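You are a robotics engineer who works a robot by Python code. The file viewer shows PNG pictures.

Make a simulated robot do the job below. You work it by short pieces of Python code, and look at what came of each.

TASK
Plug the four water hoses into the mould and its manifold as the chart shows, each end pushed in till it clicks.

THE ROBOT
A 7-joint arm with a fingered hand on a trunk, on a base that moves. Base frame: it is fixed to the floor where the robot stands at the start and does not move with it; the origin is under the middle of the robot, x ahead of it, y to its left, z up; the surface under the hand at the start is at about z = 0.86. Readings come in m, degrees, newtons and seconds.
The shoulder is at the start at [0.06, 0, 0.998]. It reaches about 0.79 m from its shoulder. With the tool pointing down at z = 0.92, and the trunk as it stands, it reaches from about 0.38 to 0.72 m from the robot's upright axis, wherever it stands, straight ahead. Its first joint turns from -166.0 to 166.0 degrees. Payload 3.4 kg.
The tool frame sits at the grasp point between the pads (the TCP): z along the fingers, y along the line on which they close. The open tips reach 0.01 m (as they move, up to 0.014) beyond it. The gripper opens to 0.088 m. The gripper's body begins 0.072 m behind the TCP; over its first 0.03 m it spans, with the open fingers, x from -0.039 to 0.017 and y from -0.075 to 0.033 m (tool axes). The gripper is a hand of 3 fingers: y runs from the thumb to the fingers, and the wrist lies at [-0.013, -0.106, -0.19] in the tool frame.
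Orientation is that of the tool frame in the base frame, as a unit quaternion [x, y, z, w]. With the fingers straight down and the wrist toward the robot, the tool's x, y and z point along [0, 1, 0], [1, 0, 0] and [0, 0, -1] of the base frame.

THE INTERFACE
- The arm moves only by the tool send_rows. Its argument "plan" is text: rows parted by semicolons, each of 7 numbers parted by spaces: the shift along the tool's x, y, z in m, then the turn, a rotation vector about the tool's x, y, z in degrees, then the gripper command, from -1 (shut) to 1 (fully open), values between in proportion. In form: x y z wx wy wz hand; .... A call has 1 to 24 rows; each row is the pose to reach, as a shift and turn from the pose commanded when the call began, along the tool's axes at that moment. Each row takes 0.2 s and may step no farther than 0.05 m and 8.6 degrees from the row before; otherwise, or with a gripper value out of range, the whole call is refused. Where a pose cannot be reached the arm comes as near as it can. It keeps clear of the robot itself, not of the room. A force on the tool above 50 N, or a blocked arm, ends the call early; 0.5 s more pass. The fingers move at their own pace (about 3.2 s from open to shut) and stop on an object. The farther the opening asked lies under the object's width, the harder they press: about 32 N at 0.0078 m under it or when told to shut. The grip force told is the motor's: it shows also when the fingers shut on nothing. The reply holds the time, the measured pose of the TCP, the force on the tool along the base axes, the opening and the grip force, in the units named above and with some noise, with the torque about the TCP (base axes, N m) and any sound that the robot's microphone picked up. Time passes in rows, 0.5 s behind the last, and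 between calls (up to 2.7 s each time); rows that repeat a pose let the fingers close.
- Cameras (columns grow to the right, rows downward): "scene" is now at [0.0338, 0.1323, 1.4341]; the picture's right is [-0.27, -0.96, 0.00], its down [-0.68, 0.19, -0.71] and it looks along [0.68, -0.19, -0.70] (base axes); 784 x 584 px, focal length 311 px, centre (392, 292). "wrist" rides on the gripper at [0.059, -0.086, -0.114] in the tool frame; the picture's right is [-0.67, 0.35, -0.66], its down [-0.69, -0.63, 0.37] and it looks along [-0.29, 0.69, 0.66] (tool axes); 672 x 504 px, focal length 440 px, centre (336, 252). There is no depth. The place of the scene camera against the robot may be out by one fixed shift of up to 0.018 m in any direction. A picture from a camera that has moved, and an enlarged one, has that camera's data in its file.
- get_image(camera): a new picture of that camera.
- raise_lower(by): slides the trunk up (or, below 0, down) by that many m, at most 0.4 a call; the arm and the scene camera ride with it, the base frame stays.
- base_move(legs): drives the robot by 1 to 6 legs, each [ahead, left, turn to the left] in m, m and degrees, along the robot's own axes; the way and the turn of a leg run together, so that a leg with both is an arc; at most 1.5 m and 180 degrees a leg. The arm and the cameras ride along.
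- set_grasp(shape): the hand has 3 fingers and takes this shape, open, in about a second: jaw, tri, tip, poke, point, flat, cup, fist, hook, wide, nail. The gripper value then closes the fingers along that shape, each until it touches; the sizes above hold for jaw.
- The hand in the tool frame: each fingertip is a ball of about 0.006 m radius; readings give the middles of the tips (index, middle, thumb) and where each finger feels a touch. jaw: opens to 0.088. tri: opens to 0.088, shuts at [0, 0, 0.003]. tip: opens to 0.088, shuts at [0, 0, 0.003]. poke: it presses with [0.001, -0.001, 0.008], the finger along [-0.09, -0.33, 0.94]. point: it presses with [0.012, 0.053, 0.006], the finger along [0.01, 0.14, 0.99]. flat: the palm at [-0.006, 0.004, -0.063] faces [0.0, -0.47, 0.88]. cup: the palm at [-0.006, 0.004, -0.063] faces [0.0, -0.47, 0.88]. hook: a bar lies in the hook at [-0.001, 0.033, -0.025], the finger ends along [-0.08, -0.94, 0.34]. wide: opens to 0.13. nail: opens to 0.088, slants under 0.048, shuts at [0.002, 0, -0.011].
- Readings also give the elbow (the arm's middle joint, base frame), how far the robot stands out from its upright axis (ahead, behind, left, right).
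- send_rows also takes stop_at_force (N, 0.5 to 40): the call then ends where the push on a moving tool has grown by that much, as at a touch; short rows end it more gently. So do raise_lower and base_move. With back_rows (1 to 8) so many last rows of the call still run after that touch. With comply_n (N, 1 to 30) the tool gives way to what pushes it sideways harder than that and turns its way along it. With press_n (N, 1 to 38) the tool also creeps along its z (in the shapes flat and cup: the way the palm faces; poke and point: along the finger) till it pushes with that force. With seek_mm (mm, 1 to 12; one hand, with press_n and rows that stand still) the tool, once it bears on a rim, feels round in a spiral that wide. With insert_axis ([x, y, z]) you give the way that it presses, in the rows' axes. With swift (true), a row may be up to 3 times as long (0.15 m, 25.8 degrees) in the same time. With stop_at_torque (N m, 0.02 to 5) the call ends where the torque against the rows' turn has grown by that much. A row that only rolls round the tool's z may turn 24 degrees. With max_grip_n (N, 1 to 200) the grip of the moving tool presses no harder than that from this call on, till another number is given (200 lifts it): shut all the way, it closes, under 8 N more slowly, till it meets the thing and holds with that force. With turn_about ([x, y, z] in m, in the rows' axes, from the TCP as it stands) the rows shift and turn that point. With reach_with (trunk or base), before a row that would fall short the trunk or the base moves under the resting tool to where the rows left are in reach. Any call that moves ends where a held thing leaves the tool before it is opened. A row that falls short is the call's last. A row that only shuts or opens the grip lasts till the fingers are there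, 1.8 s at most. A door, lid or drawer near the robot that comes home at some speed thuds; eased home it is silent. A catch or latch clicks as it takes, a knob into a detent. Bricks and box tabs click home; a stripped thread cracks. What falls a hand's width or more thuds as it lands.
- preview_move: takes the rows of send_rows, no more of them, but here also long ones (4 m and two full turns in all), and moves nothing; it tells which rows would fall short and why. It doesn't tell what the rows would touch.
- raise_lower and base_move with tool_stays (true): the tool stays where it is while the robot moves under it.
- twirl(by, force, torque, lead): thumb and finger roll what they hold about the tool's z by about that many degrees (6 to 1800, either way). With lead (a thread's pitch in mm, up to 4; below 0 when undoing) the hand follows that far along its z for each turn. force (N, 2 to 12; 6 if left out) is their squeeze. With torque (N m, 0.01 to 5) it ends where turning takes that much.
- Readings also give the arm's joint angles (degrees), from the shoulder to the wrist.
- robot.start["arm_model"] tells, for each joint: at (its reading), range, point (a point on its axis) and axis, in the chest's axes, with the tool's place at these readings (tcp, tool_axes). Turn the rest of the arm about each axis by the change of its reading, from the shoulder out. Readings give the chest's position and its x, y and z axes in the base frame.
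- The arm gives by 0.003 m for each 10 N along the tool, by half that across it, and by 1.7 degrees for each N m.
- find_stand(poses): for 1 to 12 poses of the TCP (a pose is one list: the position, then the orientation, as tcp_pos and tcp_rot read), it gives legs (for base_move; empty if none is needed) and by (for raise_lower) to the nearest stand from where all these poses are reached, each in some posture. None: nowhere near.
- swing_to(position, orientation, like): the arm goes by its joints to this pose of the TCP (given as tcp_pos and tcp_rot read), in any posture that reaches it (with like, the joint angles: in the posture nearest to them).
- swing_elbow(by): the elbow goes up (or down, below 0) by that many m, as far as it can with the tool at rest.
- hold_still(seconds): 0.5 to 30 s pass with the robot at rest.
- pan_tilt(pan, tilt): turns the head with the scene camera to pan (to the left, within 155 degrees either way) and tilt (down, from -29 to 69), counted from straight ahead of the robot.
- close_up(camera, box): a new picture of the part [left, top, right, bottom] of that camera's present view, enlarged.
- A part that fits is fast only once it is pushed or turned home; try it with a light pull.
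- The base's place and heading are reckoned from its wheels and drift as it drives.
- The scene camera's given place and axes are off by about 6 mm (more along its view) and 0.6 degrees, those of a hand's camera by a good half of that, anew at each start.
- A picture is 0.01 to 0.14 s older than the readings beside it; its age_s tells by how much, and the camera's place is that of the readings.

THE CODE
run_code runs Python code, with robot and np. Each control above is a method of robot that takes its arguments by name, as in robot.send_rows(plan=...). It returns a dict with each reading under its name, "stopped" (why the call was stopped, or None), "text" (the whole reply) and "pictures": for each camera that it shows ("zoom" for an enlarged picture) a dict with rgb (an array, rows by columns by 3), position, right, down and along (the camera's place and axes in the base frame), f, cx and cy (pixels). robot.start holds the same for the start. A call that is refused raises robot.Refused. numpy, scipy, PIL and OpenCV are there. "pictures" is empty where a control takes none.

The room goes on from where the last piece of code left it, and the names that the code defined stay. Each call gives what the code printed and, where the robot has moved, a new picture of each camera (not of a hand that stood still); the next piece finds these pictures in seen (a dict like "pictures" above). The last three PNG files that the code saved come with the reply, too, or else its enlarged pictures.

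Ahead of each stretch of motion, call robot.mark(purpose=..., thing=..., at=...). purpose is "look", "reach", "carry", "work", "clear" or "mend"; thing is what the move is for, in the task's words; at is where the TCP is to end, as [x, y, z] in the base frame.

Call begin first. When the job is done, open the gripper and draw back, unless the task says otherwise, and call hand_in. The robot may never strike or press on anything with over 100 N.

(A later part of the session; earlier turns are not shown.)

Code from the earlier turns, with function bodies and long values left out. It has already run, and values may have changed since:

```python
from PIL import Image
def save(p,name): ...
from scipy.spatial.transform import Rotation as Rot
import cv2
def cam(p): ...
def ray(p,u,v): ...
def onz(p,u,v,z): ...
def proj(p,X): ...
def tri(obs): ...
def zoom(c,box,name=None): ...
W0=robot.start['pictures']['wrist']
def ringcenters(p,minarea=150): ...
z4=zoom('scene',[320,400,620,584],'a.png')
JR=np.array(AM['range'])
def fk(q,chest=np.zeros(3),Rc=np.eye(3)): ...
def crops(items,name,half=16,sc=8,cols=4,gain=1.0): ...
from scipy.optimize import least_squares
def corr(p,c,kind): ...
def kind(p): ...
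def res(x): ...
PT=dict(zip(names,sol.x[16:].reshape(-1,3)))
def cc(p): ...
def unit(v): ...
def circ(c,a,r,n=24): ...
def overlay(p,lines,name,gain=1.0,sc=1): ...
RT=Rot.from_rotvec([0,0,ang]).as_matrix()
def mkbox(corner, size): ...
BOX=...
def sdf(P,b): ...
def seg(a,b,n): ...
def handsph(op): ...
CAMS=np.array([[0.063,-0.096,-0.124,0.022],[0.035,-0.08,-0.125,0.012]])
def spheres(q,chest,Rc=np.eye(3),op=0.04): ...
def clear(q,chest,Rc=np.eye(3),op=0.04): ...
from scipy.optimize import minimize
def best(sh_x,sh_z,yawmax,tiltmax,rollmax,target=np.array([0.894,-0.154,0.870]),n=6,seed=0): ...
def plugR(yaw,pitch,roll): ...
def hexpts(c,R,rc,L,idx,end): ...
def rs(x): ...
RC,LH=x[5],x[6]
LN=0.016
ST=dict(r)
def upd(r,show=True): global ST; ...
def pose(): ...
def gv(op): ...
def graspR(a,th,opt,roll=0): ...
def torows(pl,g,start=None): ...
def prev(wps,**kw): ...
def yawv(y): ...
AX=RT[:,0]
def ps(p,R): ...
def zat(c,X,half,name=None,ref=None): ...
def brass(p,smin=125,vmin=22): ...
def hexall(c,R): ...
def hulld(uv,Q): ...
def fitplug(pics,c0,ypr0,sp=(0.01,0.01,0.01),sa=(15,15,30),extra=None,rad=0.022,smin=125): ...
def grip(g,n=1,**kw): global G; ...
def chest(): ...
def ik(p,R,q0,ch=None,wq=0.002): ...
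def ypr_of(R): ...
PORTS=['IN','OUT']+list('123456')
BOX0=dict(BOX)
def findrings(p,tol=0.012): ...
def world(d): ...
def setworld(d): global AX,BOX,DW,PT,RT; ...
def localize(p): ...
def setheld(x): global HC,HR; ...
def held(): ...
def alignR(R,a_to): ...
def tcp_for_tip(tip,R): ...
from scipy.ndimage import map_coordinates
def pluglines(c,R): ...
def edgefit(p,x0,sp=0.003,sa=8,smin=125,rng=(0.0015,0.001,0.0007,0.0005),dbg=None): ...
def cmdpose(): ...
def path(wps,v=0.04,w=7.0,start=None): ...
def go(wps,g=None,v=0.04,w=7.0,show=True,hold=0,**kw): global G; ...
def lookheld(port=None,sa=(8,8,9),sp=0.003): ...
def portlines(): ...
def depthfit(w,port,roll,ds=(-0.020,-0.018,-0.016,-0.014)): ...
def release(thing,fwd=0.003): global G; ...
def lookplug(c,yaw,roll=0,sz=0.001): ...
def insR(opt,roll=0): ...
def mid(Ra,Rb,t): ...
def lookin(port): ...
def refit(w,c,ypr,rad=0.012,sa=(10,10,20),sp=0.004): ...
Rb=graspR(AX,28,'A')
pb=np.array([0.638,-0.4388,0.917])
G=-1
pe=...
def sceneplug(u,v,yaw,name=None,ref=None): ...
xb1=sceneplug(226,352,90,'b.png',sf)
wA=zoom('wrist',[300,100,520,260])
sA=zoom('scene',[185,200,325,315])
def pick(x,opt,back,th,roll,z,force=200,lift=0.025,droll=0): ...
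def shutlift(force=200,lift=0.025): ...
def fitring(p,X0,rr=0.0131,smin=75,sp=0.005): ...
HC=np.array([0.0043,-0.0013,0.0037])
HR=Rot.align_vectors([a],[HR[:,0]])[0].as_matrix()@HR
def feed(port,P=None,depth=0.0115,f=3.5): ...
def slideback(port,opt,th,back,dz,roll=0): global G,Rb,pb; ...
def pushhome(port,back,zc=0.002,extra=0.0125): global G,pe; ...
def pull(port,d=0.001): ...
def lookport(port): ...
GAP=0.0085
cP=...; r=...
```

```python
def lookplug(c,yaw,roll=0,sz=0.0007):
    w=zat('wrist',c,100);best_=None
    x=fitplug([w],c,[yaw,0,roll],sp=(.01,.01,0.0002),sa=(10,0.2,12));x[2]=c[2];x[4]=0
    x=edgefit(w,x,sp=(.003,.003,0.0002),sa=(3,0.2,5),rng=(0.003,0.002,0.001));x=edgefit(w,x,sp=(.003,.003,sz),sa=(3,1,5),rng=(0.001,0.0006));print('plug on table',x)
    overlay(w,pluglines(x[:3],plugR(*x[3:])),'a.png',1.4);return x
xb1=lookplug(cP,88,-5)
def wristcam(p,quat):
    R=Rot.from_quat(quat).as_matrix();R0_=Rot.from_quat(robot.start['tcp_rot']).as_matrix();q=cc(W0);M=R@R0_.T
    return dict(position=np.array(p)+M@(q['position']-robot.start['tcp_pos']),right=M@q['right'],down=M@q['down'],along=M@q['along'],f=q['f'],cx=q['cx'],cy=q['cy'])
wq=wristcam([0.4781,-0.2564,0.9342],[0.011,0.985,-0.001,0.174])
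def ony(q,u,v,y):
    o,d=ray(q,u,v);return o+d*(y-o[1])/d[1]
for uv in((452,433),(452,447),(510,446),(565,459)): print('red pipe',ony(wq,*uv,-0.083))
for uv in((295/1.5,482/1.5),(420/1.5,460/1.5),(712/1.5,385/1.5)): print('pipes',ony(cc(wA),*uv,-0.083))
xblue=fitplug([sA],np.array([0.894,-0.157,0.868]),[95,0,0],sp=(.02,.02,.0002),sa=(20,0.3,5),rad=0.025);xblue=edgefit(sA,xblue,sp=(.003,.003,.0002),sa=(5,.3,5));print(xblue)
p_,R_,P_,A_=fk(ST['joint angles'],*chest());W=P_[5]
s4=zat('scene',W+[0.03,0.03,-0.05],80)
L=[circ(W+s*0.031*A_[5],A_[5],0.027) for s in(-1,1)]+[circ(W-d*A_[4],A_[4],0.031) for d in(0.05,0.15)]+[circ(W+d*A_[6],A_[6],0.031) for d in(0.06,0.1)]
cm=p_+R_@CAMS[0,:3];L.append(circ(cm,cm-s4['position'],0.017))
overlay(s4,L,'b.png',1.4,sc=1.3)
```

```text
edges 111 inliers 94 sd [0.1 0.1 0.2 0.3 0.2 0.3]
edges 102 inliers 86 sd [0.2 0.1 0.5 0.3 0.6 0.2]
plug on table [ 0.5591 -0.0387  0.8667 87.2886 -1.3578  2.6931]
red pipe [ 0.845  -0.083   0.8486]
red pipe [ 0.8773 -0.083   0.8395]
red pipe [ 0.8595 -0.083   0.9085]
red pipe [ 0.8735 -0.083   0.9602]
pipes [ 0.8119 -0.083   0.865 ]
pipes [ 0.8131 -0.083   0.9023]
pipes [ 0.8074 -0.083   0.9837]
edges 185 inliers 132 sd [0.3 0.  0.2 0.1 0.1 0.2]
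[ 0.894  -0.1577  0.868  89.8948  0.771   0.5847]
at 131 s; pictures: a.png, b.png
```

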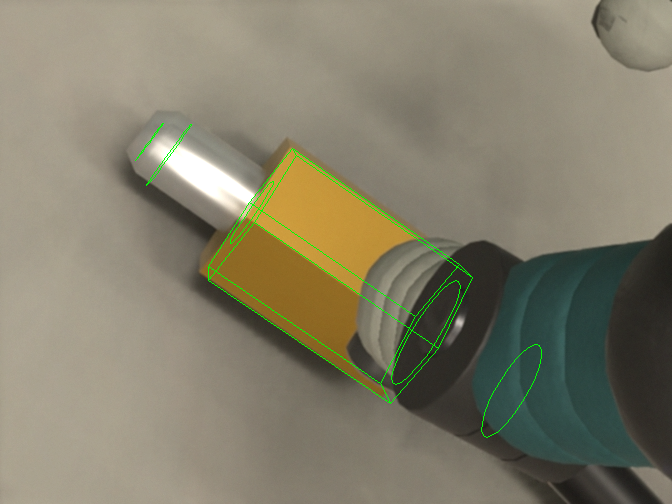

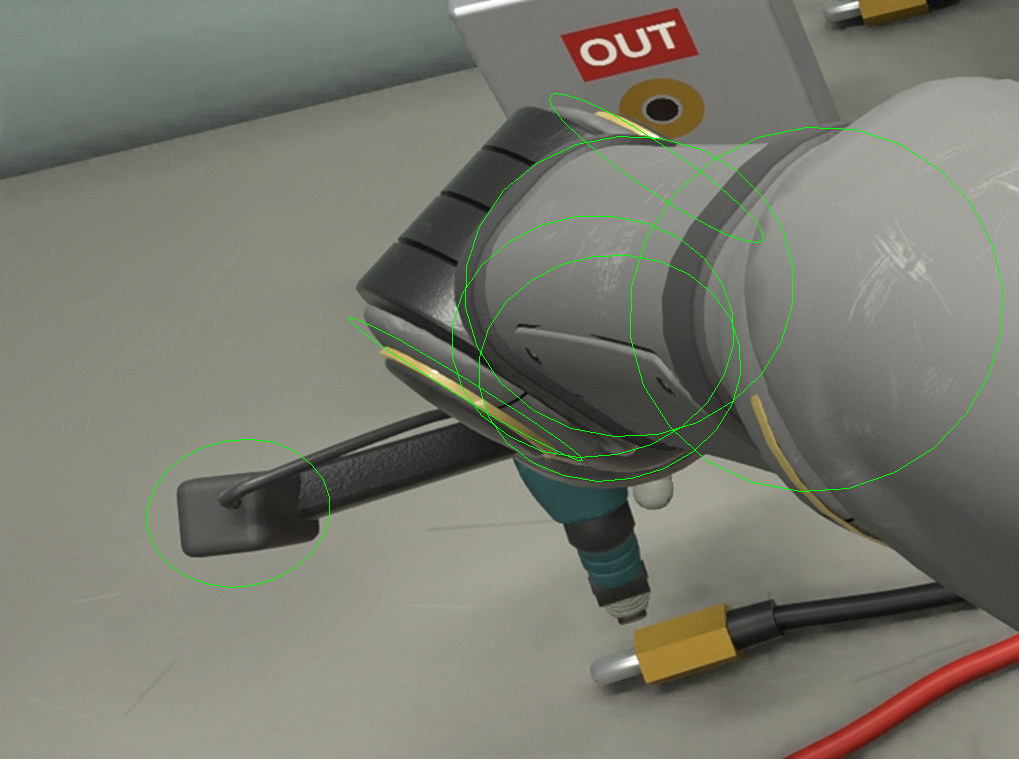

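```python
def chain(P,n=3):
    P=np.array(P,float);return np.vstack([np.linspace(P[i],P[i+1],n,endpoint=False) for i in range(len(P)-1)]+[P[-1:]])
def handsph(op):
    h=op/2+0.006;L=[]
    for x in(0.005,-0.010): L.append(chain([[x,h,0.003,0.0065],[x,0.020+0.7*h,-0.007-0.2*h,0.007],[x,0.035+0.4*h,-0.029-0.15*h,0.0075],[x,0.027,-0.068,0.008]]))
    L.append(chain([[0,-h,0.002,0.008],[0,-0.014-0.8*h,-0.011,0.008],[0,-0.025-0.45*h,-0.036,0.01],[0,-0.03,-0.062,0.016]]))
    return np.vstack(L)
HS=np.vstack([chain([[x,0.018,-0.072,0.012],[x*1.2,-0.01,-0.086,0.016],[x*1.2-0.003,-0.035,-0.098,0.019]]) for x in(0.003,-0.012)])
CAMS=chain([[0.061,-0.091,-0.119,0.015],[0.05,-0.082,-0.119,0.008],[0.015,-0.058,-0.117,0.008]],3)
def spheres(q,chest,Rc=np.eye(3),op=0.034):
    p,Rt,P,A=fk(q,chest,Rc);W=P[5];out={}
    out['upper']=(seg(P[1],P[3],8),0.048)
    out['fore']=(seg(P[3],W-0.02*A[4],24),np.linspace(0.04,0.03,24))
    out['wrist']=(np.vstack([circ(W+s*0.027*A[5],A[5],0.021,16) for s in(-1,0,1)]),0.0065)
    out['l6']=(np.vstack([circ(W+s*A[6],A[6],rr,16) for s,rr in((0.035,0.022),(0.055,0.027),(0.075,0.026),(0.1,0.024))]),0.006)
    for n,S in(('palm',HS),('fing',handsph(op)),('cam',CAMS)): out[n]=(S[:,:3]@Rt.T+p,S[:,3])
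    return p,Rt,out
PIPES={'red':np.array([[0.755,-0.10,0.99],[0.82,-0.105,0.99],[0.825,-0.108,0.86]])}
def segd(P,a,b):
    t=np.clip((P-a)@(b-a)/((b-a)@(b-a)),0,1);return np.linalg.norm(P-a-np.outer(t,b-a),axis=1)
BOX0['wall']=(BOX0['wall'][0]+[0.012,0,0],BOX0['wall'][1]);BOX['wall']=(BOX['wall'][0]+[0.012,0,0],BOX['wall'][1])
def clear(q,chest,Rc=np.eye(3),op=0.034):
    p,Rt,S=spheres(q,chest,Rc,op)
    c={(n,b):float((sdf(P,B)-rr).min()) for n,(P,rr) in S.items() for b,B in BOX.items()}
    for n,(P,rr) in S.items():
        for b,L in PIPES.items(): c[n,b]=float(min((segd(P,L[i],L[i+1])-rr-0.008).min() for i in range(len(L)-1)))
    return p,Rt,c
TI=np.array([0.005,0.015,0.003]);TM=np.array([-0.009,0.015,0.003]);TT_=np.array([0,-0.015,0.002])
def best(sh_x,sh_z,yaw,ty,n=3,seed=0,ax=0.894):
    rng=np.random.default_rng(seed);out=[];cache={}
    def ev(x):
        k=x.tobytes()
        if k not in cache: cache[k]=clear(np.degrees(x[:7]),np.array([sh_x-0.06,x[7],sh_z]))
        return cache[k]
    TF=TI if yaw>0 else TM
    def eq(x):
        p,R,c=ev(x);m=p+R@(TF+TT_)/2
        return np.r_[(m-[ax,ty,0.8695])*10,np.arctan2(R[1,1],R[0,1])-np.radians(yaw)]
    def ineq(x):
        p,R,c=ev(x);dz=(R@(TF-TT_))[2]
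        return np.r_[(np.array([v for k,v in c.items() if k[0]!='upper' and k[1]!='chart'])-x[8])*10,(0.003-dz)*50,(0.003+dz)*50]
    for i in range(n):
        x0=np.r_[np.radians([0,75,0,15,0,45,-1.4*yaw]+rng.normal(0,6,7)),-0.169,0]
        s=minimize(lambda x:-x[8]*10,x0,method='SLSQP',bounds=[tuple(np.radians(b)) for b in JR]+[(-0.3,-0.05),(-1,1)],constraints=[{'type':'eq','fun':eq},{'type':'ineq','fun':ineq}],options={'maxiter':60})
        if np.abs(eq(s.x)).max()<1e-2 and ineq(s.x).min()>-0.02: out.append(s.x)
    if not out: print((sh_x,sh_z,yaw,ty),'none');return
    x=max(out,key=lambda x:x[8]);p,R,c=ev(x)
    print((sh_x,sh_z,yaw,ty),'clr %.3f'%x[8],'q',np.degrees(x[:7]).round(),'y %.3f'%x[7],'W',(p+R@[-0.013,-0.106,-0.19]).round(3),'xz %.2f yz %.2f'%(R[2,0],R[2,1]),{k:round(v,3) for k,v in c.items() if v<x[8]+0.003})
    return x
for ty in(-0.155,-0.178):
    for yaw in(-50,-35,20,30,40,50,60): best(0.178,0.938,yaw,ty,n=2)
```

```text
(0.178, 0.938, -50, -0.155) clr 0.001 q [-40.  67. -52.  61. -42.   3. 145.] y -0.289 W [ 0.688 -0.155  0.947] xz 0.76 yz 0.27 {('fore', 'man'): 0.002, ('wrist', 'man'): 0.001, ('l6', 'man'): 0.003, ('cam', 'man'): 0.001, ('cam', 'red'): 0.001}
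(0.178, 0.938, -35, -0.155) clr -0.009 q [ 0. 73.  1. 14. -8. 46. 46.] y -0.163 W [ 0.746 -0.164  1.032] xz 0.44 yz 0.06 {('cam', 'red'): -0.009}
(0.178, 0.938, 20, -0.155) clr -0.010 q [  1.  73.   8.  14. -11.  42. -23.] y -0.151 W [ 0.746 -0.15   1.033] xz -0.36 yz 0.18 {('wrist', 'man'): -0.01, ('cam', 'man'): -0.01}
(0.178, 0.938, 30, -0.155) clr -0.018 q [  5.  75.  46.  14. -52.  44. -32.] y -0.141 W [ 0.746 -0.14   1.032] xz -0.52 yz 0.09 {('fore', 'man'): -0.015, ('wrist', 'man'): -0.018, ('cam', 'man'): -0.018}
(0.178, 0.938, 40, -0.155) clr -0.004 q [  2.  73.  11.  14.   3.  43. -52.] y -0.180 W [ 0.746 -0.182  1.031] xz -0.45 yz 0.14 {('wrist', 'mould'): -0.004, ('cam', 'man'): -0.004}
(0.178, 0.938, 50, -0.155) clr 0.007 q [ -0.  66.  10.  29.   0.  34. -63.] y -0.199 W [ 0.741 -0.171  1.028] xz -0.62 yz 0.03 {('fore', 'mould'): 0.007, ('wrist', 'man'): 0.008, ('wrist', 'mould'): 0.007, ('cam', 'man'): 0.007, ('palm', 'red'): 0.007}
(0.178, 0.938, 60, -0.155) clr -0.018 q [ -7.  66.  -1.  29.  21.  33. -78.] y -0.263 W [ 0.739 -0.194  1.021] xz -0.66 yz 0.03 {('fore', 'mould'): -0.018, ('wrist', 'mould'): -0.018}
(0.178, 0.938, -50, -0.178) clr -0.008 q [-23.  59. -25.  50. -18.  20.  97.] y -0.286 W [ 0.711 -0.172  0.991] xz 0.67 yz 0.13 {('palm', 'mould'): -0.008, ('cam', 'red'): -0.008}
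(0.178, 0.938, -35, -0.178) clr -0.007 q [ 0. 73.  1. 14. -8. 46. 46.] y -0.185 W [ 0.746 -0.186  1.032] xz 0.43 yz 0.07 {('wrist', 'mould'): -0.006, ('l6', 'mould'): -0.007, ('cam', 'red'): -0.007}
(0.178, 0.938, 20, -0.178) clr -0.009 q [ -1.  73.  -9.  14.   1.  42. -25.] y -0.152 W [ 0.746 -0.152  1.031] xz -0.46 yz 0.14 {('wrist', 'man'): -0.009, ('cam', 'man'): -0.009}
(0.178, 0.938, 30, -0.178) clr -0.004 q [  1.  73.  -3.  14.   9.  42. -41.] y -0.175 W [ 0.746 -0.184  1.033] xz -0.42 yz 0.15 {('fore', 'mould'): -0.001, ('wrist', 'mould'): -0.004, ('cam', 'man'): -0.004}
(0.178, 0.938, 40, -0.178) clr 0.006 q [  1.  73.   6.  13.  -1.  43. -53.] y -0.168 W [ 0.746 -0.175  1.033] xz -0.57 yz 0.03 {('fore', 'mould'): 0.008, ('wrist', 'mould'): 0.006, ('cam', 'man'): 0.006}
(0.178, 0.938, 50, -0.178) clr -0.016 q [  4.  69.  14.  21.   1.  40. -67.] y -0.187 W [ 0.745 -0.197  1.031] xz -0.59 yz 0.03 {('fore', 'mould'): -0.015, ('wrist', 'mould'): -0.016}
(0.178, 0.938, 60, -0.178) clr -0.034 q [  9.  72.  10.  17.  21.  45. -92.] y -0.147 W [ 0.743 -0.219  1.024] xz -0.64 yz 0.03 {('fore', 'mould'): -0.032, ('wrist', 'mould'): -0.034}
at 131 s; pictures: none, as the robot has not moved
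```

```python
print('leg foot',[onz(cc(z4),*u,0.005) for u in((345,163),(361,187),(334,160),(357,199))])
sB=zoom('scene',[290,390,550,584])
ch,Rc=chest();cb=ch+Rc@[0.0606,0,0]
L=[circ(np.r_[cb[:2],z],[0,0,1],rr,48) for z,rr in((0.844,0.078),(0.90,0.055))]+[np.array([[ch[0]+0.172,ch[1]+0.185,0.844],[ch[0]+0.172,ch[1]-0.1,0.844]])]+[np.array([[0.2555,-0.07,z],[0.2475,-0.41,z]]) for z in(0.86,0.836)]
overlay(sB,L,'a.png',1.8,sc=1.3)
sC=zoom('scene',[100,470,260,584]);overlay(sC,[],'b.png',2.5)
def best2(sh_x,sh_z,cB,q4min,sep=0.049,n=2,seed=0,q0=[0,66,10,29,0,34,-63]):
    rng=np.random.default_rng(seed);out=[];cache={};ti=np.array([0.005,sep/2,0.003]);tt=np.array([0,-sep/2,0.002])
    def ev(x):
        k=x.tobytes()
        if k not in cache: cache[k]=clear(np.degrees(x[:7]),np.array([sh_x-0.06,x[7],sh_z]),op=sep+0.004)
        return cache[k]
    def eq(x):
        p,R,c=ev(x);return (p+R@(ti+tt)/2-cB)*10
    def ineq(x):
        p,R,c=ev(x);d=R@(ti-tt)
        return np.r_[(np.array([v for k,v in c.items() if k[0]!='upper' and k[1]!='chart'])-x[8])*10,(0.0015-d[2])*50,(0.0015+d[2])*50]
    B=[tuple(np.radians(b)) for b in JR];B[3]=(np.radians(q4min),2.5)
    for i in range(n):
        x0=np.r_[np.radians(q0+rng.normal(0,3,7)),-0.19,0]
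        s=minimize(lambda x:-x[8]*10,x0,method='SLSQP',bounds=B+[(-0.3,-0.05),(-1,1)],constraints=[{'type':'eq','fun':eq},{'type':'ineq','fun':ineq}],options={'maxiter':80})
        if np.abs(eq(s.x)).max()<1e-2 and ineq(s.x).min()>-0.02: out.append(s.x)
    if not out: print((sh_x,sh_z,q4min),'none');return
    x=max(out,key=lambda x:x[8]);p,R,c=ev(x);d=R@(ti-tt)
    print((sh_x,sh_z,q4min),'clr %.3f'%x[8],'q',np.degrees(x[:7]).round(),'y %.3f'%x[7],'W',(p+R@[-0.013,-0.106,-0.19]).round(3),'line yaw %.0f xz %.2f'%(np.degrees(np.arctan2(d[1],d[0])),R[2,0]),{k:round(v,3) for k,v in c.items() if v<x[8]+0.003})
    return x
cB=np.array([0.891,-0.158,0.8695])
for sh in((0.178,0.938),(0.17,0.968),(0.16,0.968)):
    for q4 in(25,40): best2(*sh,cB,q4)
```

```text
leg foot [array([0.3151, 0.2825, 0.005 ]), array([0.3158, 0.2408, 0.005 ]), array([0.3025, 0.2951, 0.005 ]), array([0.2998, 0.23  , 0.005 ])]
(0.178, 0.938, 25) clr 0.006 q [ 10.  63.  28.  38. -19.  29. -58.] y -0.167 W [ 0.734 -0.172  1.024] line yaw 52 xz -0.63 {('fore', 'mould'): 0.006, ('wrist', 'man'): 0.009, ('wrist', 'mould'): 0.006, ('cam', 'man'): 0.006, ('palm', 'red'): 0.006}
(0.178, 0.938, 40) clr 0.006 q [  9.  61.  26.  40. -17.  28. -58.] y -0.172 W [ 0.733 -0.172  1.022] line yaw 52 xz -0.63 {('fore', 'mould'): 0.006, ('wrist', 'man'): 0.009, ('wrist', 'mould'): 0.006, ('cam', 'man'): 0.006, ('palm', 'red'): 0.006}
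(0.17, 0.968, 25) clr 0.006 q [  9.  68.  29.  34. -21.  28. -58.] y -0.172 W [ 0.734 -0.172  1.024] line yaw 52 xz -0.63 {('fore', 'mould'): 0.006, ('wrist', 'man'): 0.009, ('wrist', 'mould'): 0.006, ('cam', 'man'): 0.006, ('palm', 'red'): 0.006}
(0.17, 0.968, 40) clr 0.006 q [  9.  65.  26.  40. -18.  23. -57.] y -0.172 W [ 0.729 -0.172  1.018] line yaw 52 xz -0.64 {('fore', 'mould'): 0.006, ('wrist', 'mould'): 0.006, ('cam', 'man'): 0.006, ('palm', 'red'): 0.006}
(0.16, 0.968, 25) clr 0.006 q [  9.  74.  40.  25. -32.  31. -58.] y -0.166 W [ 0.731 -0.172  1.02 ] line yaw 52 xz -0.63 {('fore', 'mould'): 0.007, ('wrist', 'mould'): 0.006, ('cam', 'man'): 0.006, ('palm', 'red'): 0.006}
(0.16, 0.968, 40) clr 0.003 q [ 10.  67.  29.  40. -21.  18. -59.] y -0.174 W [ 0.72  -0.174  1.007] line yaw 53 xz -0.68 {('fore', 'mould'): 0.005, ('wrist', 'mould'): 0.003, ('palm', 'red'): 0.003}
at 131 s; pictures: a.png, b.png
```

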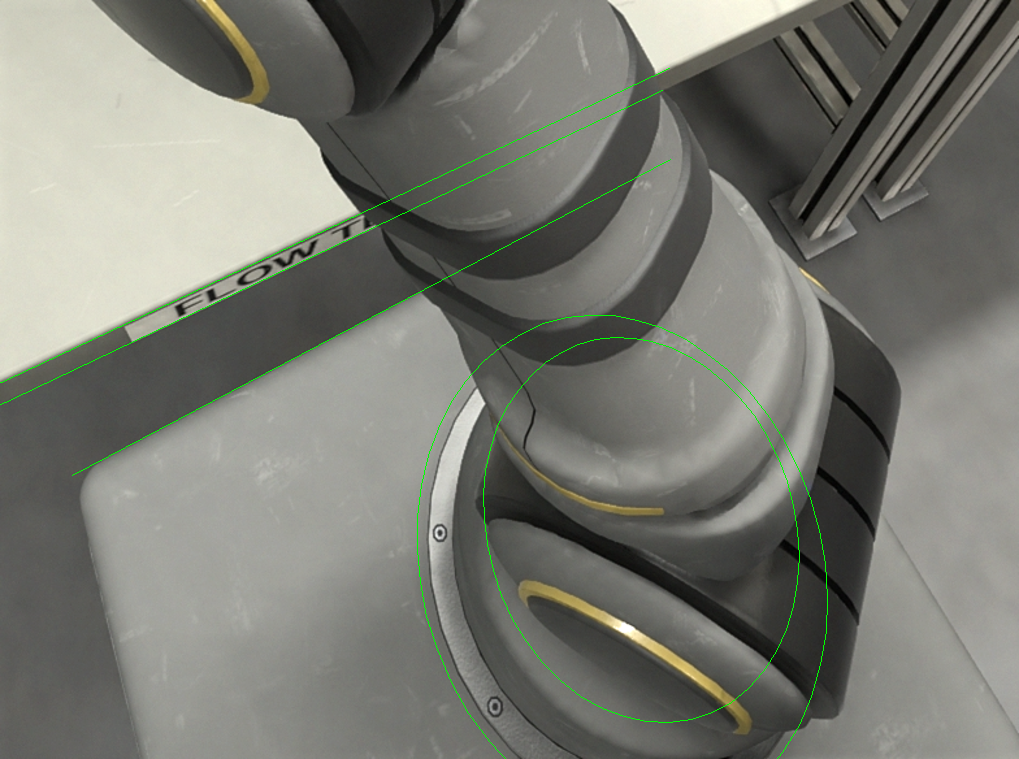

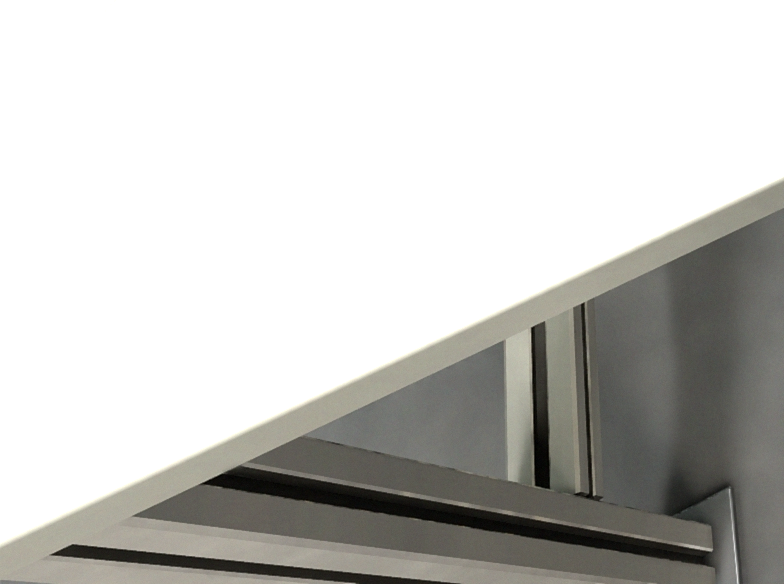

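```python
r=upd(robot.raise_lower(by=-0.03,tool_stays=True))
if abs(ST['chest position'][2]-0.968)<0.005:
    r=upd(robot.base_move(legs=[[0.066,0.120,0]],tool_stays=True))
```

```text
time: 131.8 | tcp_pos: [0.5607, -0.0359, 0.9266] | tcp_rot: [0.714, 0.692, 0.065, -0.085] | force: [-0.3, -0.3, 0.4] | wrist_torque: [0.03, 0.0, 0.03] | gripper_width: 0.0332 | grip_force: 0.2 | fingertips: [[0.0047, 0.022, 0.0029], [-0.0101, 0.0214, 0.003], [-0.0003, -0.0234, 0.0034]] | joint angles: [-38.0, 18.2, -9.3, 96.1, -12.4, 30.9, 44.8] | elbow: [0.1988, -0.2266, 1.2091] | robot x, y, heading: [0.0465, -0.2923, 0.2] | chest position: [0.0442, -0.2919, 0.9707]
time: 135.2 | tcp_pos: [0.5589, -0.0395, 0.9263] | tcp_rot: [0.715, 0.691, 0.065, -0.085] | force: [0.2, 0.4, -0.3] | wrist_torque: [-0.04, 0.03, -0.01] | gripper_width: 0.0332 | grip_force: 0.1 | fingertips: [[0.0047, 0.022, 0.0029], [-0.0101, 0.0214, 0.003], [-0.0003, -0.0234, 0.0034]] | joint angles: [-29.9, -4.7, -12.7, 123.6, -5.6, 24.2, 27.1] | elbow: [0.1839, -0.1758, 1.234] | robot x, y, heading: [0.1106, -0.1733, 0.1] | chest position: [0.109, -0.1751, 0.9714]
at 135 s; pictures: scene, wrist
```

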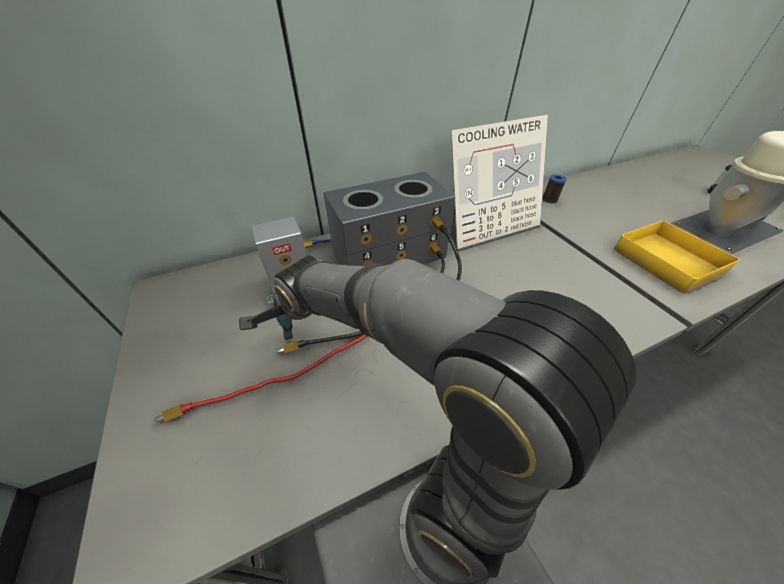

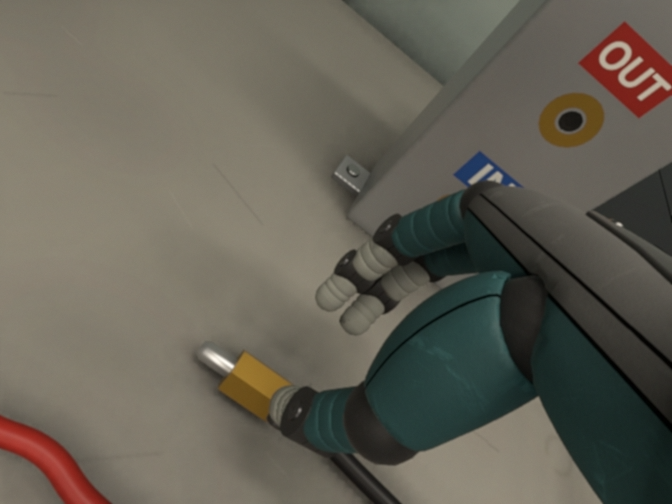

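```python
import inspect
def edgefit(p,x0,sp=0.003,sa=8,smin=125,rng=(0.0015,0.001,0.0007,0.0005),dbg=None):
    q=cc(p);im=cv2.GaussianBlur(np.asarray(p['rgb']).astype(np.float32),(0,0),1.3);m=brass(p,smin).astype(np.float32)
    x0=np.array(x0,float);x=x0.copy();sc=q['f']/((x[:3]-q['position'])@q['along'])
    V={e:hexpts(np.zeros(3),np.eye(3),RC,LH,range(7),e) for e in(1,-1)}
    for rg in rng:
        R=plugR(*x[3:]);o=R.T@(q['position']-x[:3]);H=proj(q,hexall(x[:3],R))
        fv=[o[1]*np.cos(np.radians(60*i+30))+o[2]*np.sin(np.radians(60*i+30))>RC*0.866 for i in range(6)]
        E=[(V[1][i],V[-1][i],30,fv[i] and fv[i-1]) for i in range(6) if fv[i] or fv[i-1]]+[(V[e][i],V[e][i+1],14,fv[i] and o[0]*e>LH/2) for e in(1,-1) for i in range(6) if fv[i] or o[0]*e>LH/2]
        PL=[];NN=[];TT=[]
        for a,b,n,inner in E:
            P=np.linspace(a,b,n+2)[1:-1];uv=proj(q,P@R.T+x[:3]);t=unit(uv[-1]-uv[0]);nn=np.array([-t[1],t[0]])
            if inner and hulld(H,uv).mean()>-5: continue
            if np.linalg.norm(uv[-1]-uv[0])<0.003*sc: continue
            ss=np.arange(-rg*sc-1,rg*sc+1.01,0.5)
            for Pi,u in zip(P,uv):
                Q=u+ss[:,None]*nn
                prof=np.mean([np.stack([map_coordinates(im[...,k],[(Q+d*t)[:,1]-.5,(Q+d*t)[:,0]-.5],order=1,mode='nearest') for k in range(3)],1) for d in(-2,0,2)],0)
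                g=np.linalg.norm(np.gradient(prof,axis=0),axis=1)
                mm=sum(map_coordinates(m,[(Q+d*nn)[:,1]-.5,(Q+d*nn)[:,0]-.5],order=0) for d in(-4,4))
                ok=(mm==(2 if inner else 1))&np.r_[False,(g[1:-1]>=g[:-2])&(g[1:-1]>=g[2:]),False]&(g>0.45)
                if not ok.any(): continue
                j=int(np.argmax(g*ok));PL.append(Pi);NN.append(nn);TT.append(Q[j])
        if len(PL)<10: print('too few edges');return x
        PL,NN,TT=map(np.array,(PL,NN,TT));S=np.array([1e-3]*3+[1]*3)
        def f(d):
            y=x0+d*S;e=((proj(q,PL@plugR(*y[3:]).T+y[:3])-TT)*NN).sum(1)/sc/(rg/4)
            return np.r_[np.sign(e)*np.sqrt(np.log1p(e*e)),(y-x0)/np.r_[np.broadcast_to(sp,3),np.broadcast_to(sa,3)]]
        so=least_squares(f,(x-x0)/S);x=x0+so.x*S
    print('edges',len(PL),'inliers',(np.abs(so.fun[:-6])<1.2).sum(),'sd',np.sqrt(np.diag(np.linalg.inv(so.jac.T@so.jac))).round(1))
    return x
OFFS={'A':np.array([0.0009,0.0005,0.002]),'B':np.array([-0.002,0.003,0.0004])}
def useopt(o):
    setworld(DW)
    for k in PORTS: PT[k]=PT[k]+OFFS[o]
s6=zoom('scene',[240,150,470,310]);setworld(DW);setworld(localize(s6));useopt('B')
xb1=lookplug(np.array([0.559,-0.038,0.8692]),88,0)
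w=zat('wrist',PT['OUT'],90);print(fitring(w,PT['OUT'],smin=110),PT['OUT'])
```

```text
['OUT', '1', '2', '5'] shift [ 0.0001 -0.0037] turn -0.03 res 0.11
edges 99 inliers 94 sd [0.1 0.1 0.2 0.3 0.2 0.3]
edges 101 inliers 93 sd [0.2 0.1 0.4 0.4 0.9 0.2]
plug on table [ 0.5585 -0.0405  0.8663 86.9183 -1.2981  2.3498]
[ 0.6878 -0.0849  0.9882] [ 0.6849 -0.0785  0.989 ]
at 135 s; pictures: a.png
```

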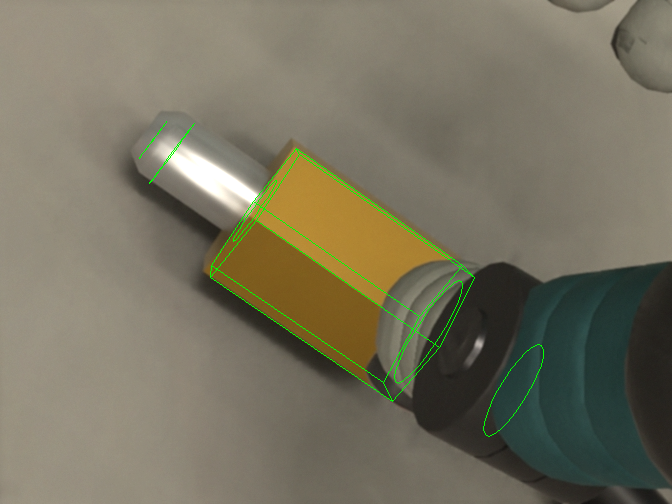

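```python
def descend(c,yaw,opt,th,roll,back,z):
    aH=yawv(yaw);Rg=graspR(aH,th,opt,roll);pg=np.r_[(c-back*aH)[:2],z];p,R=pose()
    wp=[(pg,Rg)] if p[2]<z+0.03 else [(pg+[0,0,0.018],Rg),(pg,Rg)]
    return go(wp,v=0.013,w=5,g=gv(0.034))
cP=np.array([0.559,-0.0385,0.8692])
r=descend(cP,88+12,'B',6,4,0.002,0.8735)
w=zat('wrist',cP,110);x=fitplug([w],cP,[88,0,0],sp=(.004,.004,.001),sa=(5,1,8),smin=95);x=edgefit(w,x,smin=95,sa=3);setheld(x);print(x,HC,HR[:,0])
overlay(w,pluglines(*held()),'a.png',1.4)
Image.fromarray(np.hstack([brass(w,125),brass(w,95)])*255).save('b.png')
```

```text
time: 137.0 | tcp_pos: [0.5576, -0.0385, 0.8744] | tcp_rot: [0.645, 0.762, 0.008, -0.061] | force: [0.6, -0.2, 0.3] | wrist_torque: [-0.04, 0.0, -0.02] | gripper_width: 0.0346 | grip_force: 0.1 | fingertips: [[0.0055, 0.0231, 0.0028], [-0.0096, 0.0228, 0.0027], [0.0002, -0.0239, 0.0033]] | joint angles: [-30.5, 3.0, -14.5, 124.4, 6.4, 19.3, 3.2] | elbow: [0.2146, -0.1593, 1.2286] | joints allow a turn about the tool's z of: [0.0, 0.0] | robot x, y, heading: [0.1105, -0.1735, 0.1] | chest position: [0.109, -0.1751, 0.9714]
edges 141 inliers 140 sd [0.1 0.  0.1 0.1 0.2 0.3]
[ 0.5583 -0.0368  0.8691 87.4599 -0.0345 -0.2283] [0.001  0.0014 0.0053] [0.9734 0.2117 0.0877]
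at 137 s; pictures: scene, wrist, a.png, b.png
```

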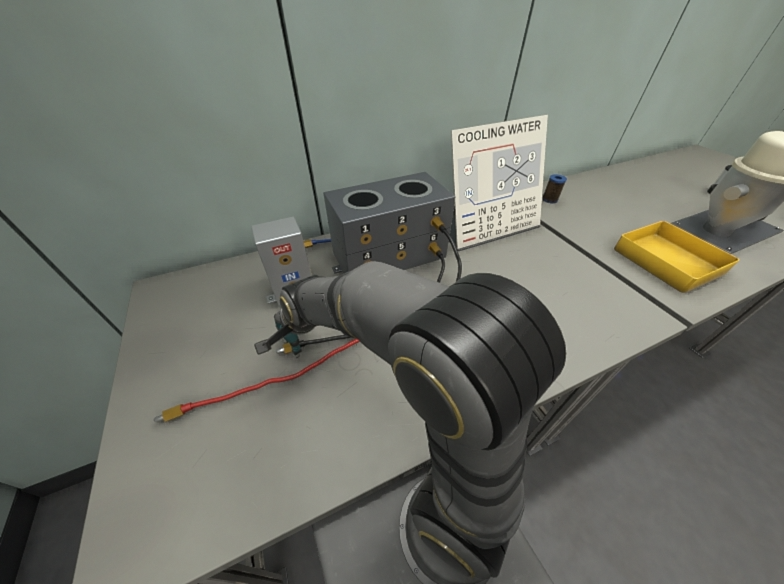

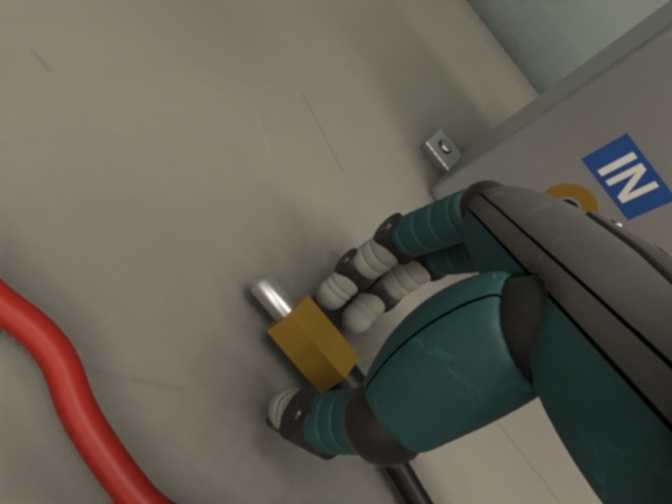

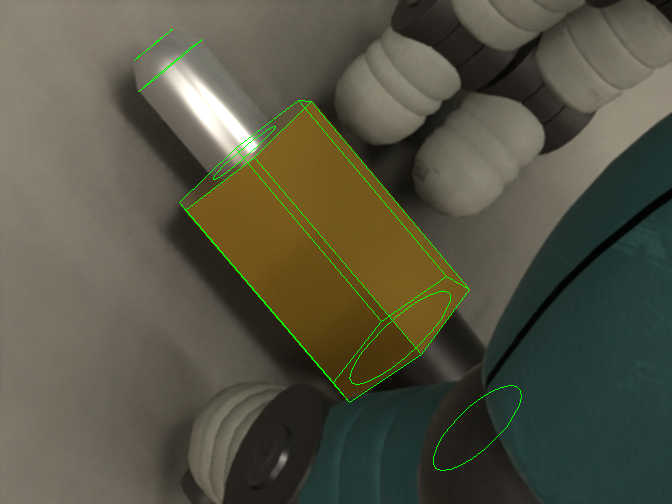

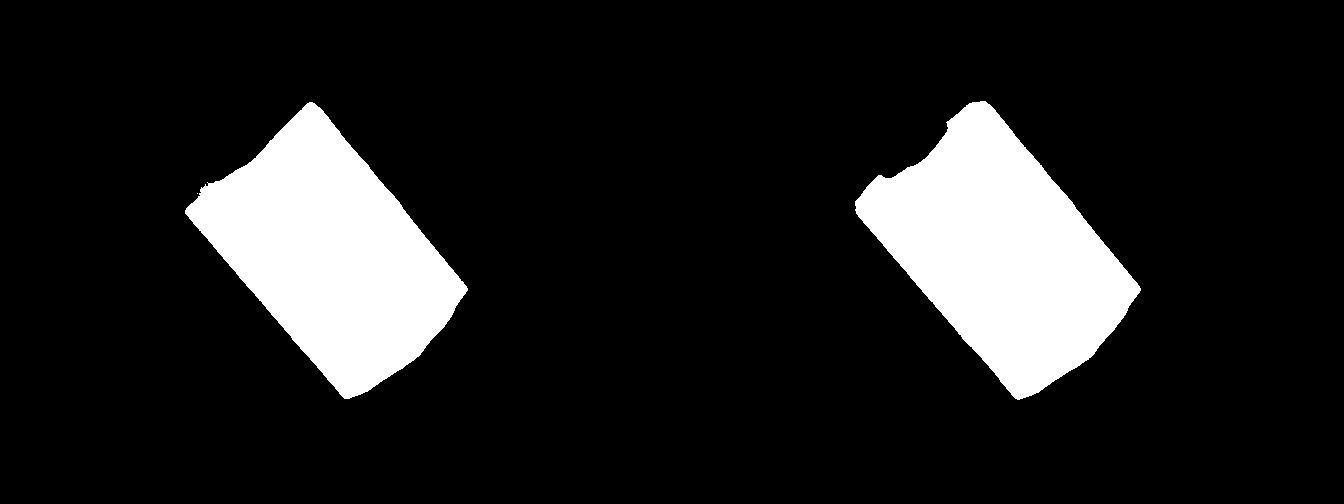

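```python
SM=95
def lookheld(port=None,sa=(8,8,9),sp=0.003):
    c,Rp=held()
    w=zat('wrist',c+0.012*Rp[:,0],140)
    x=fitplug([w],c,ypr_of(Rp),sp=(sp,)*3,sa=sa,rad=0.016,smin=SM);x=edgefit(w,x,smin=SM);setheld(x)
    c,Rp=held();tip=c+Rp[:,0]*(LH/2+LN)
    print('plug',x,'in tool',HC,HR[:,0],'z at x=0: %.4f'%zc0())
    if port: print('tip-port (along,left,up) mm',(RT.T@(tip-PT[port])*1000).round(1))
    overlay(w,pluglines(c,Rp)+portlines(),'a.png',1.6,sc=1.5)
    s=zat('scene',c,66);overlay(s,[],'b.png',1.4)
    return w,s
def zc0(): return HC[2]-HC[0]*HR[2,0]/HR[0,0]
def shutat(d,force=9):
    global G
    st=cmdpose();G=-1
    return upd(robot.send_rows(plan=torows([(st[0]+d,st[1])]*6,G,st),max_grip_n=force))
r=shutat(np.array([0.0015,0,-0.0011]))
w10,s10=lookheld(sa=(10,8,15))
if ST['grip_force']>6 and 0.001<zc0()<0.0048:
    p,R=pose();Ri=insR('B');pi_=tcp_for_tip(PT['1']-0.016*AX,Ri);print(pi_)
    robot.mark(purpose='carry',thing='second black hose end to port 1',at=pi_.tolist())
    wp=[(p+[0.003,-0.008,0.03],R),([0.59,-0.16,0.98],mid(R,Ri,0.55)),(pi_-0.015*AX+[0,0.01,0],mid(R,Ri,0.93)),(pi_,Ri)]
    r=go(wp,v=0.035,max_grip_n=8)
    w10,s10=lookheld('1',sa=(15,15,20))
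```

```text
time: 138.5 | tcp_pos: [0.56, -0.0391, 0.8718] | tcp_rot: [0.645, 0.762, 0.007, -0.061] | force: [-0.2, 0.0, 0.6] | mean force: [0.09, -0.07, 0.3] | wrist_torque: [-0.03, 0.0, 0.01] | gripper_width: 0.0179 | grip_force: 9.4 | fingertips: [[0.0046, 0.0154, 0.0032], [-0.0095, 0.0118, 0.0032], [0.0005, -0.0141, 0.0026]] | touch: [[0.0065, 0.0113, 0.0022], [-0.0089, 0.0078, 0.0023], [0.0001, -0.0107, 0.0036]] | joint angles: [-30.3, 3.6, -14.5, 124.1, 7.0, 19.1, 2.6] | elbow: [0.2148, -0.1576, 1.2311] | joints allow a turn about the tool's z of: [0.0, 0.0] | robot x, y, heading: [0.1105, -0.1735, 0.1] | chest position: [0.1091, -0.1751, 0.9713]
edges 91 inliers 90 sd [0.2 0.1 0.3 0.1 0.2 0.2]
plug [ 0.5605 -0.0383  0.8656 91.1002 -0.0308 -8.1648] in tool [0.0001 0.0011 0.0062] [0.9845 0.1493 0.0914] z at x=0: 0.0062
at 139 s; pictures: scene, wrist, a.png, b.png
```

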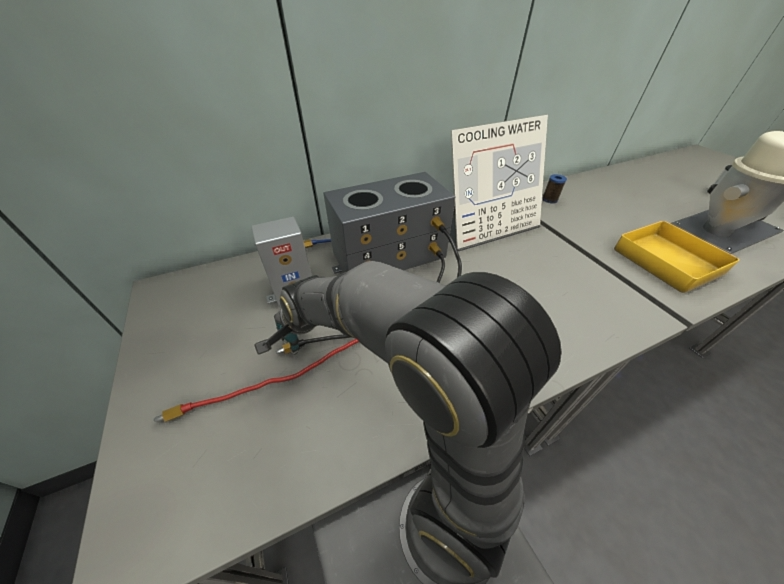

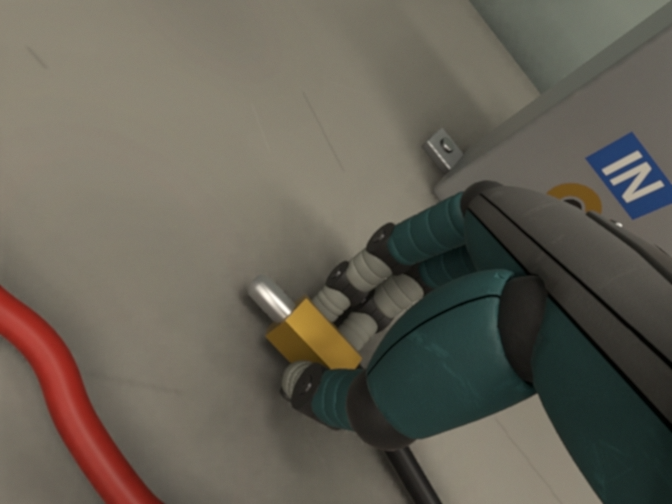

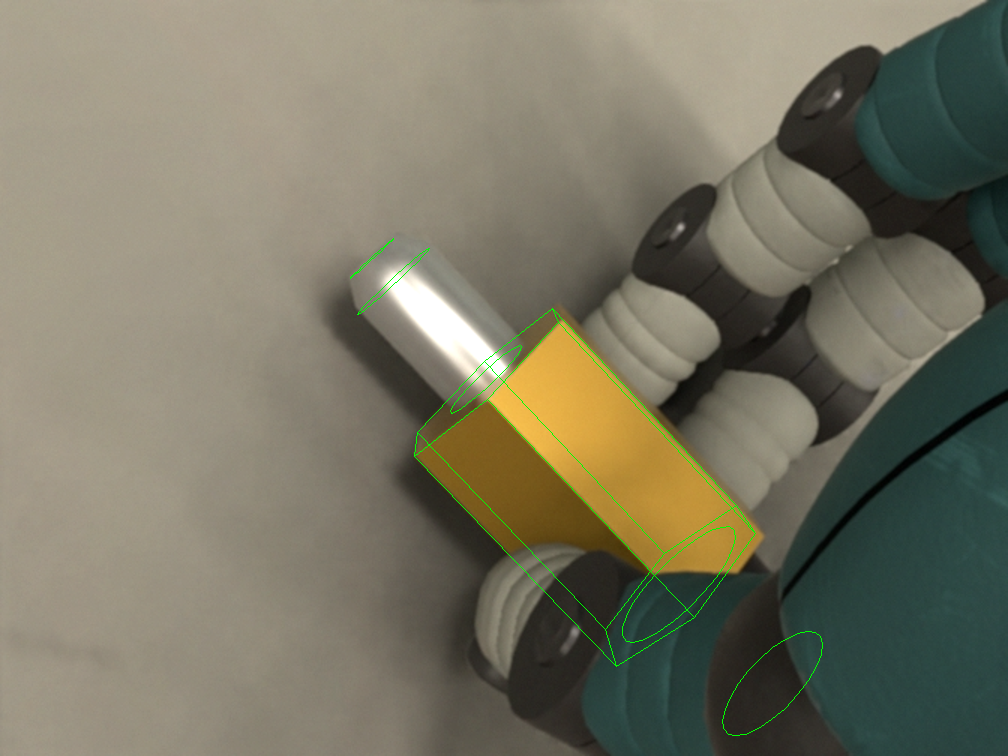

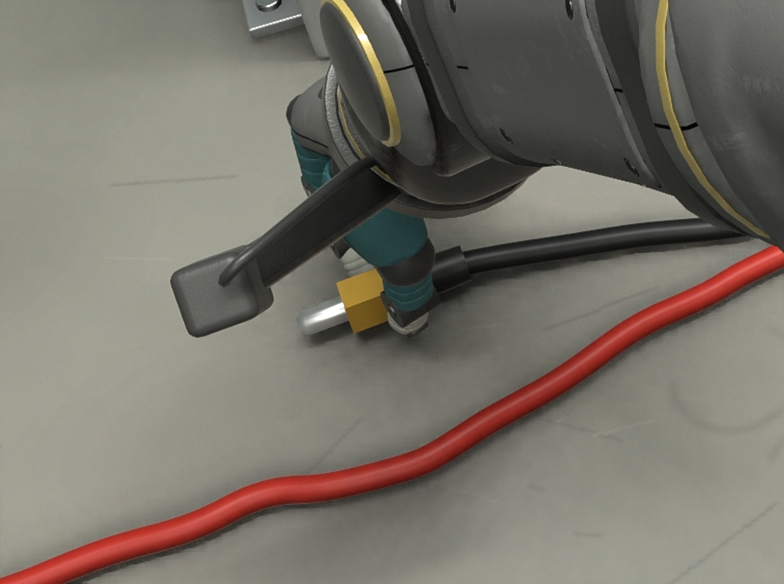

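```python
CAMT=np.array([0.059,-0.086,-0.114])
def tie(wt=0.7):
    global HC
    F=np.array(ST['fingertips']);yf=np.interp(0,[F[1,0],F[0,0]],[F[1,1],F[0,1]]);want=(yf+F[2,1])/2-0.0009
    d=HC-CAMT;k=HR[1,0]/HR[0,0];y0=HC[1]-HC[0]*k
    HC=HC+d*wt*(want-y0)/(d[1]-d[0]*k);print('tied by %.1f mm'%((want-y0)*1000),HC,'z at x=0: %.4f'%zc0())
tie(0.9)
p,R=pose();Ri=insR('B');pi_=tcp_for_tip(PT['1']-0.018*AX,Ri);print(pi_)
robot.mark(purpose='carry',thing='second black hose end to port 1',at=pi_.tolist())
wp=[(p+[0.003,-0.008,0.03],R),([0.59,-0.16,0.98],mid(R,Ri,0.55)),(pi_-0.015*AX+[0,0.01,0],mid(R,Ri,0.93)),(pi_,Ri)]
r=go(wp,v=0.035,max_grip_n=8)
w10,s10=lookheld('1',sa=(15,15,20));tie()
```

```text
tied by -1.9 mm [ 0.0011 -0.0005  0.0041] z at x=0: 0.0040
[ 0.6317 -0.2585  0.9926]
time: 142.4 | tcp_pos: [0.632, -0.2587, 0.9928] | tcp_rot: [0.997, 0.064, 0.048, -0.002] | force: [-0.5, 0.5, -0.8] | wrist_torque: [0.02, -0.02, 0.0] | gripper_width: 0.0163 | grip_force: 8.2 | fingertips: [[0.0045, 0.0138, 0.0038], [-0.0089, 0.0123, 0.003], [0.0012, -0.0133, 0.0017]] | touch: [[0.0059, 0.0097, 0.0025], [-0.0081, 0.0081, 0.0025], [-0.0004, -0.0102, 0.0032]] | joint angles: [-16.7, 17.4, -17.7, 85.1, -32.7, 71.0, 93.5] | elbow: [0.2786, -0.1546, 1.2099] | joints allow a turn about the tool's z of: [50.0, -60.0] | robot x, y, heading: [0.1105, -0.1735, 0.1] | chest position: [0.1093, -0.1752, 0.9714]
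edges 160 inliers 158 sd [0.  0.1 0.2 0.1 0.1 0.2]
plug [  0.6328  -0.2575   0.9913   0.6942   8.011  -18.7877] in tool [ 0.0008 -0.0011  0.0016] [ 0.9924  0.1149 -0.0441] z at x=0: 0.0016
tip-port (along,left,up) mm [-18.6   1.4   6.9]
tied by 0.3 mm [ 0.0007 -0.0009  0.0018] z at x=0: 0.0019
at 143 s; pictures: scene, wrist, a.png, b.png
```

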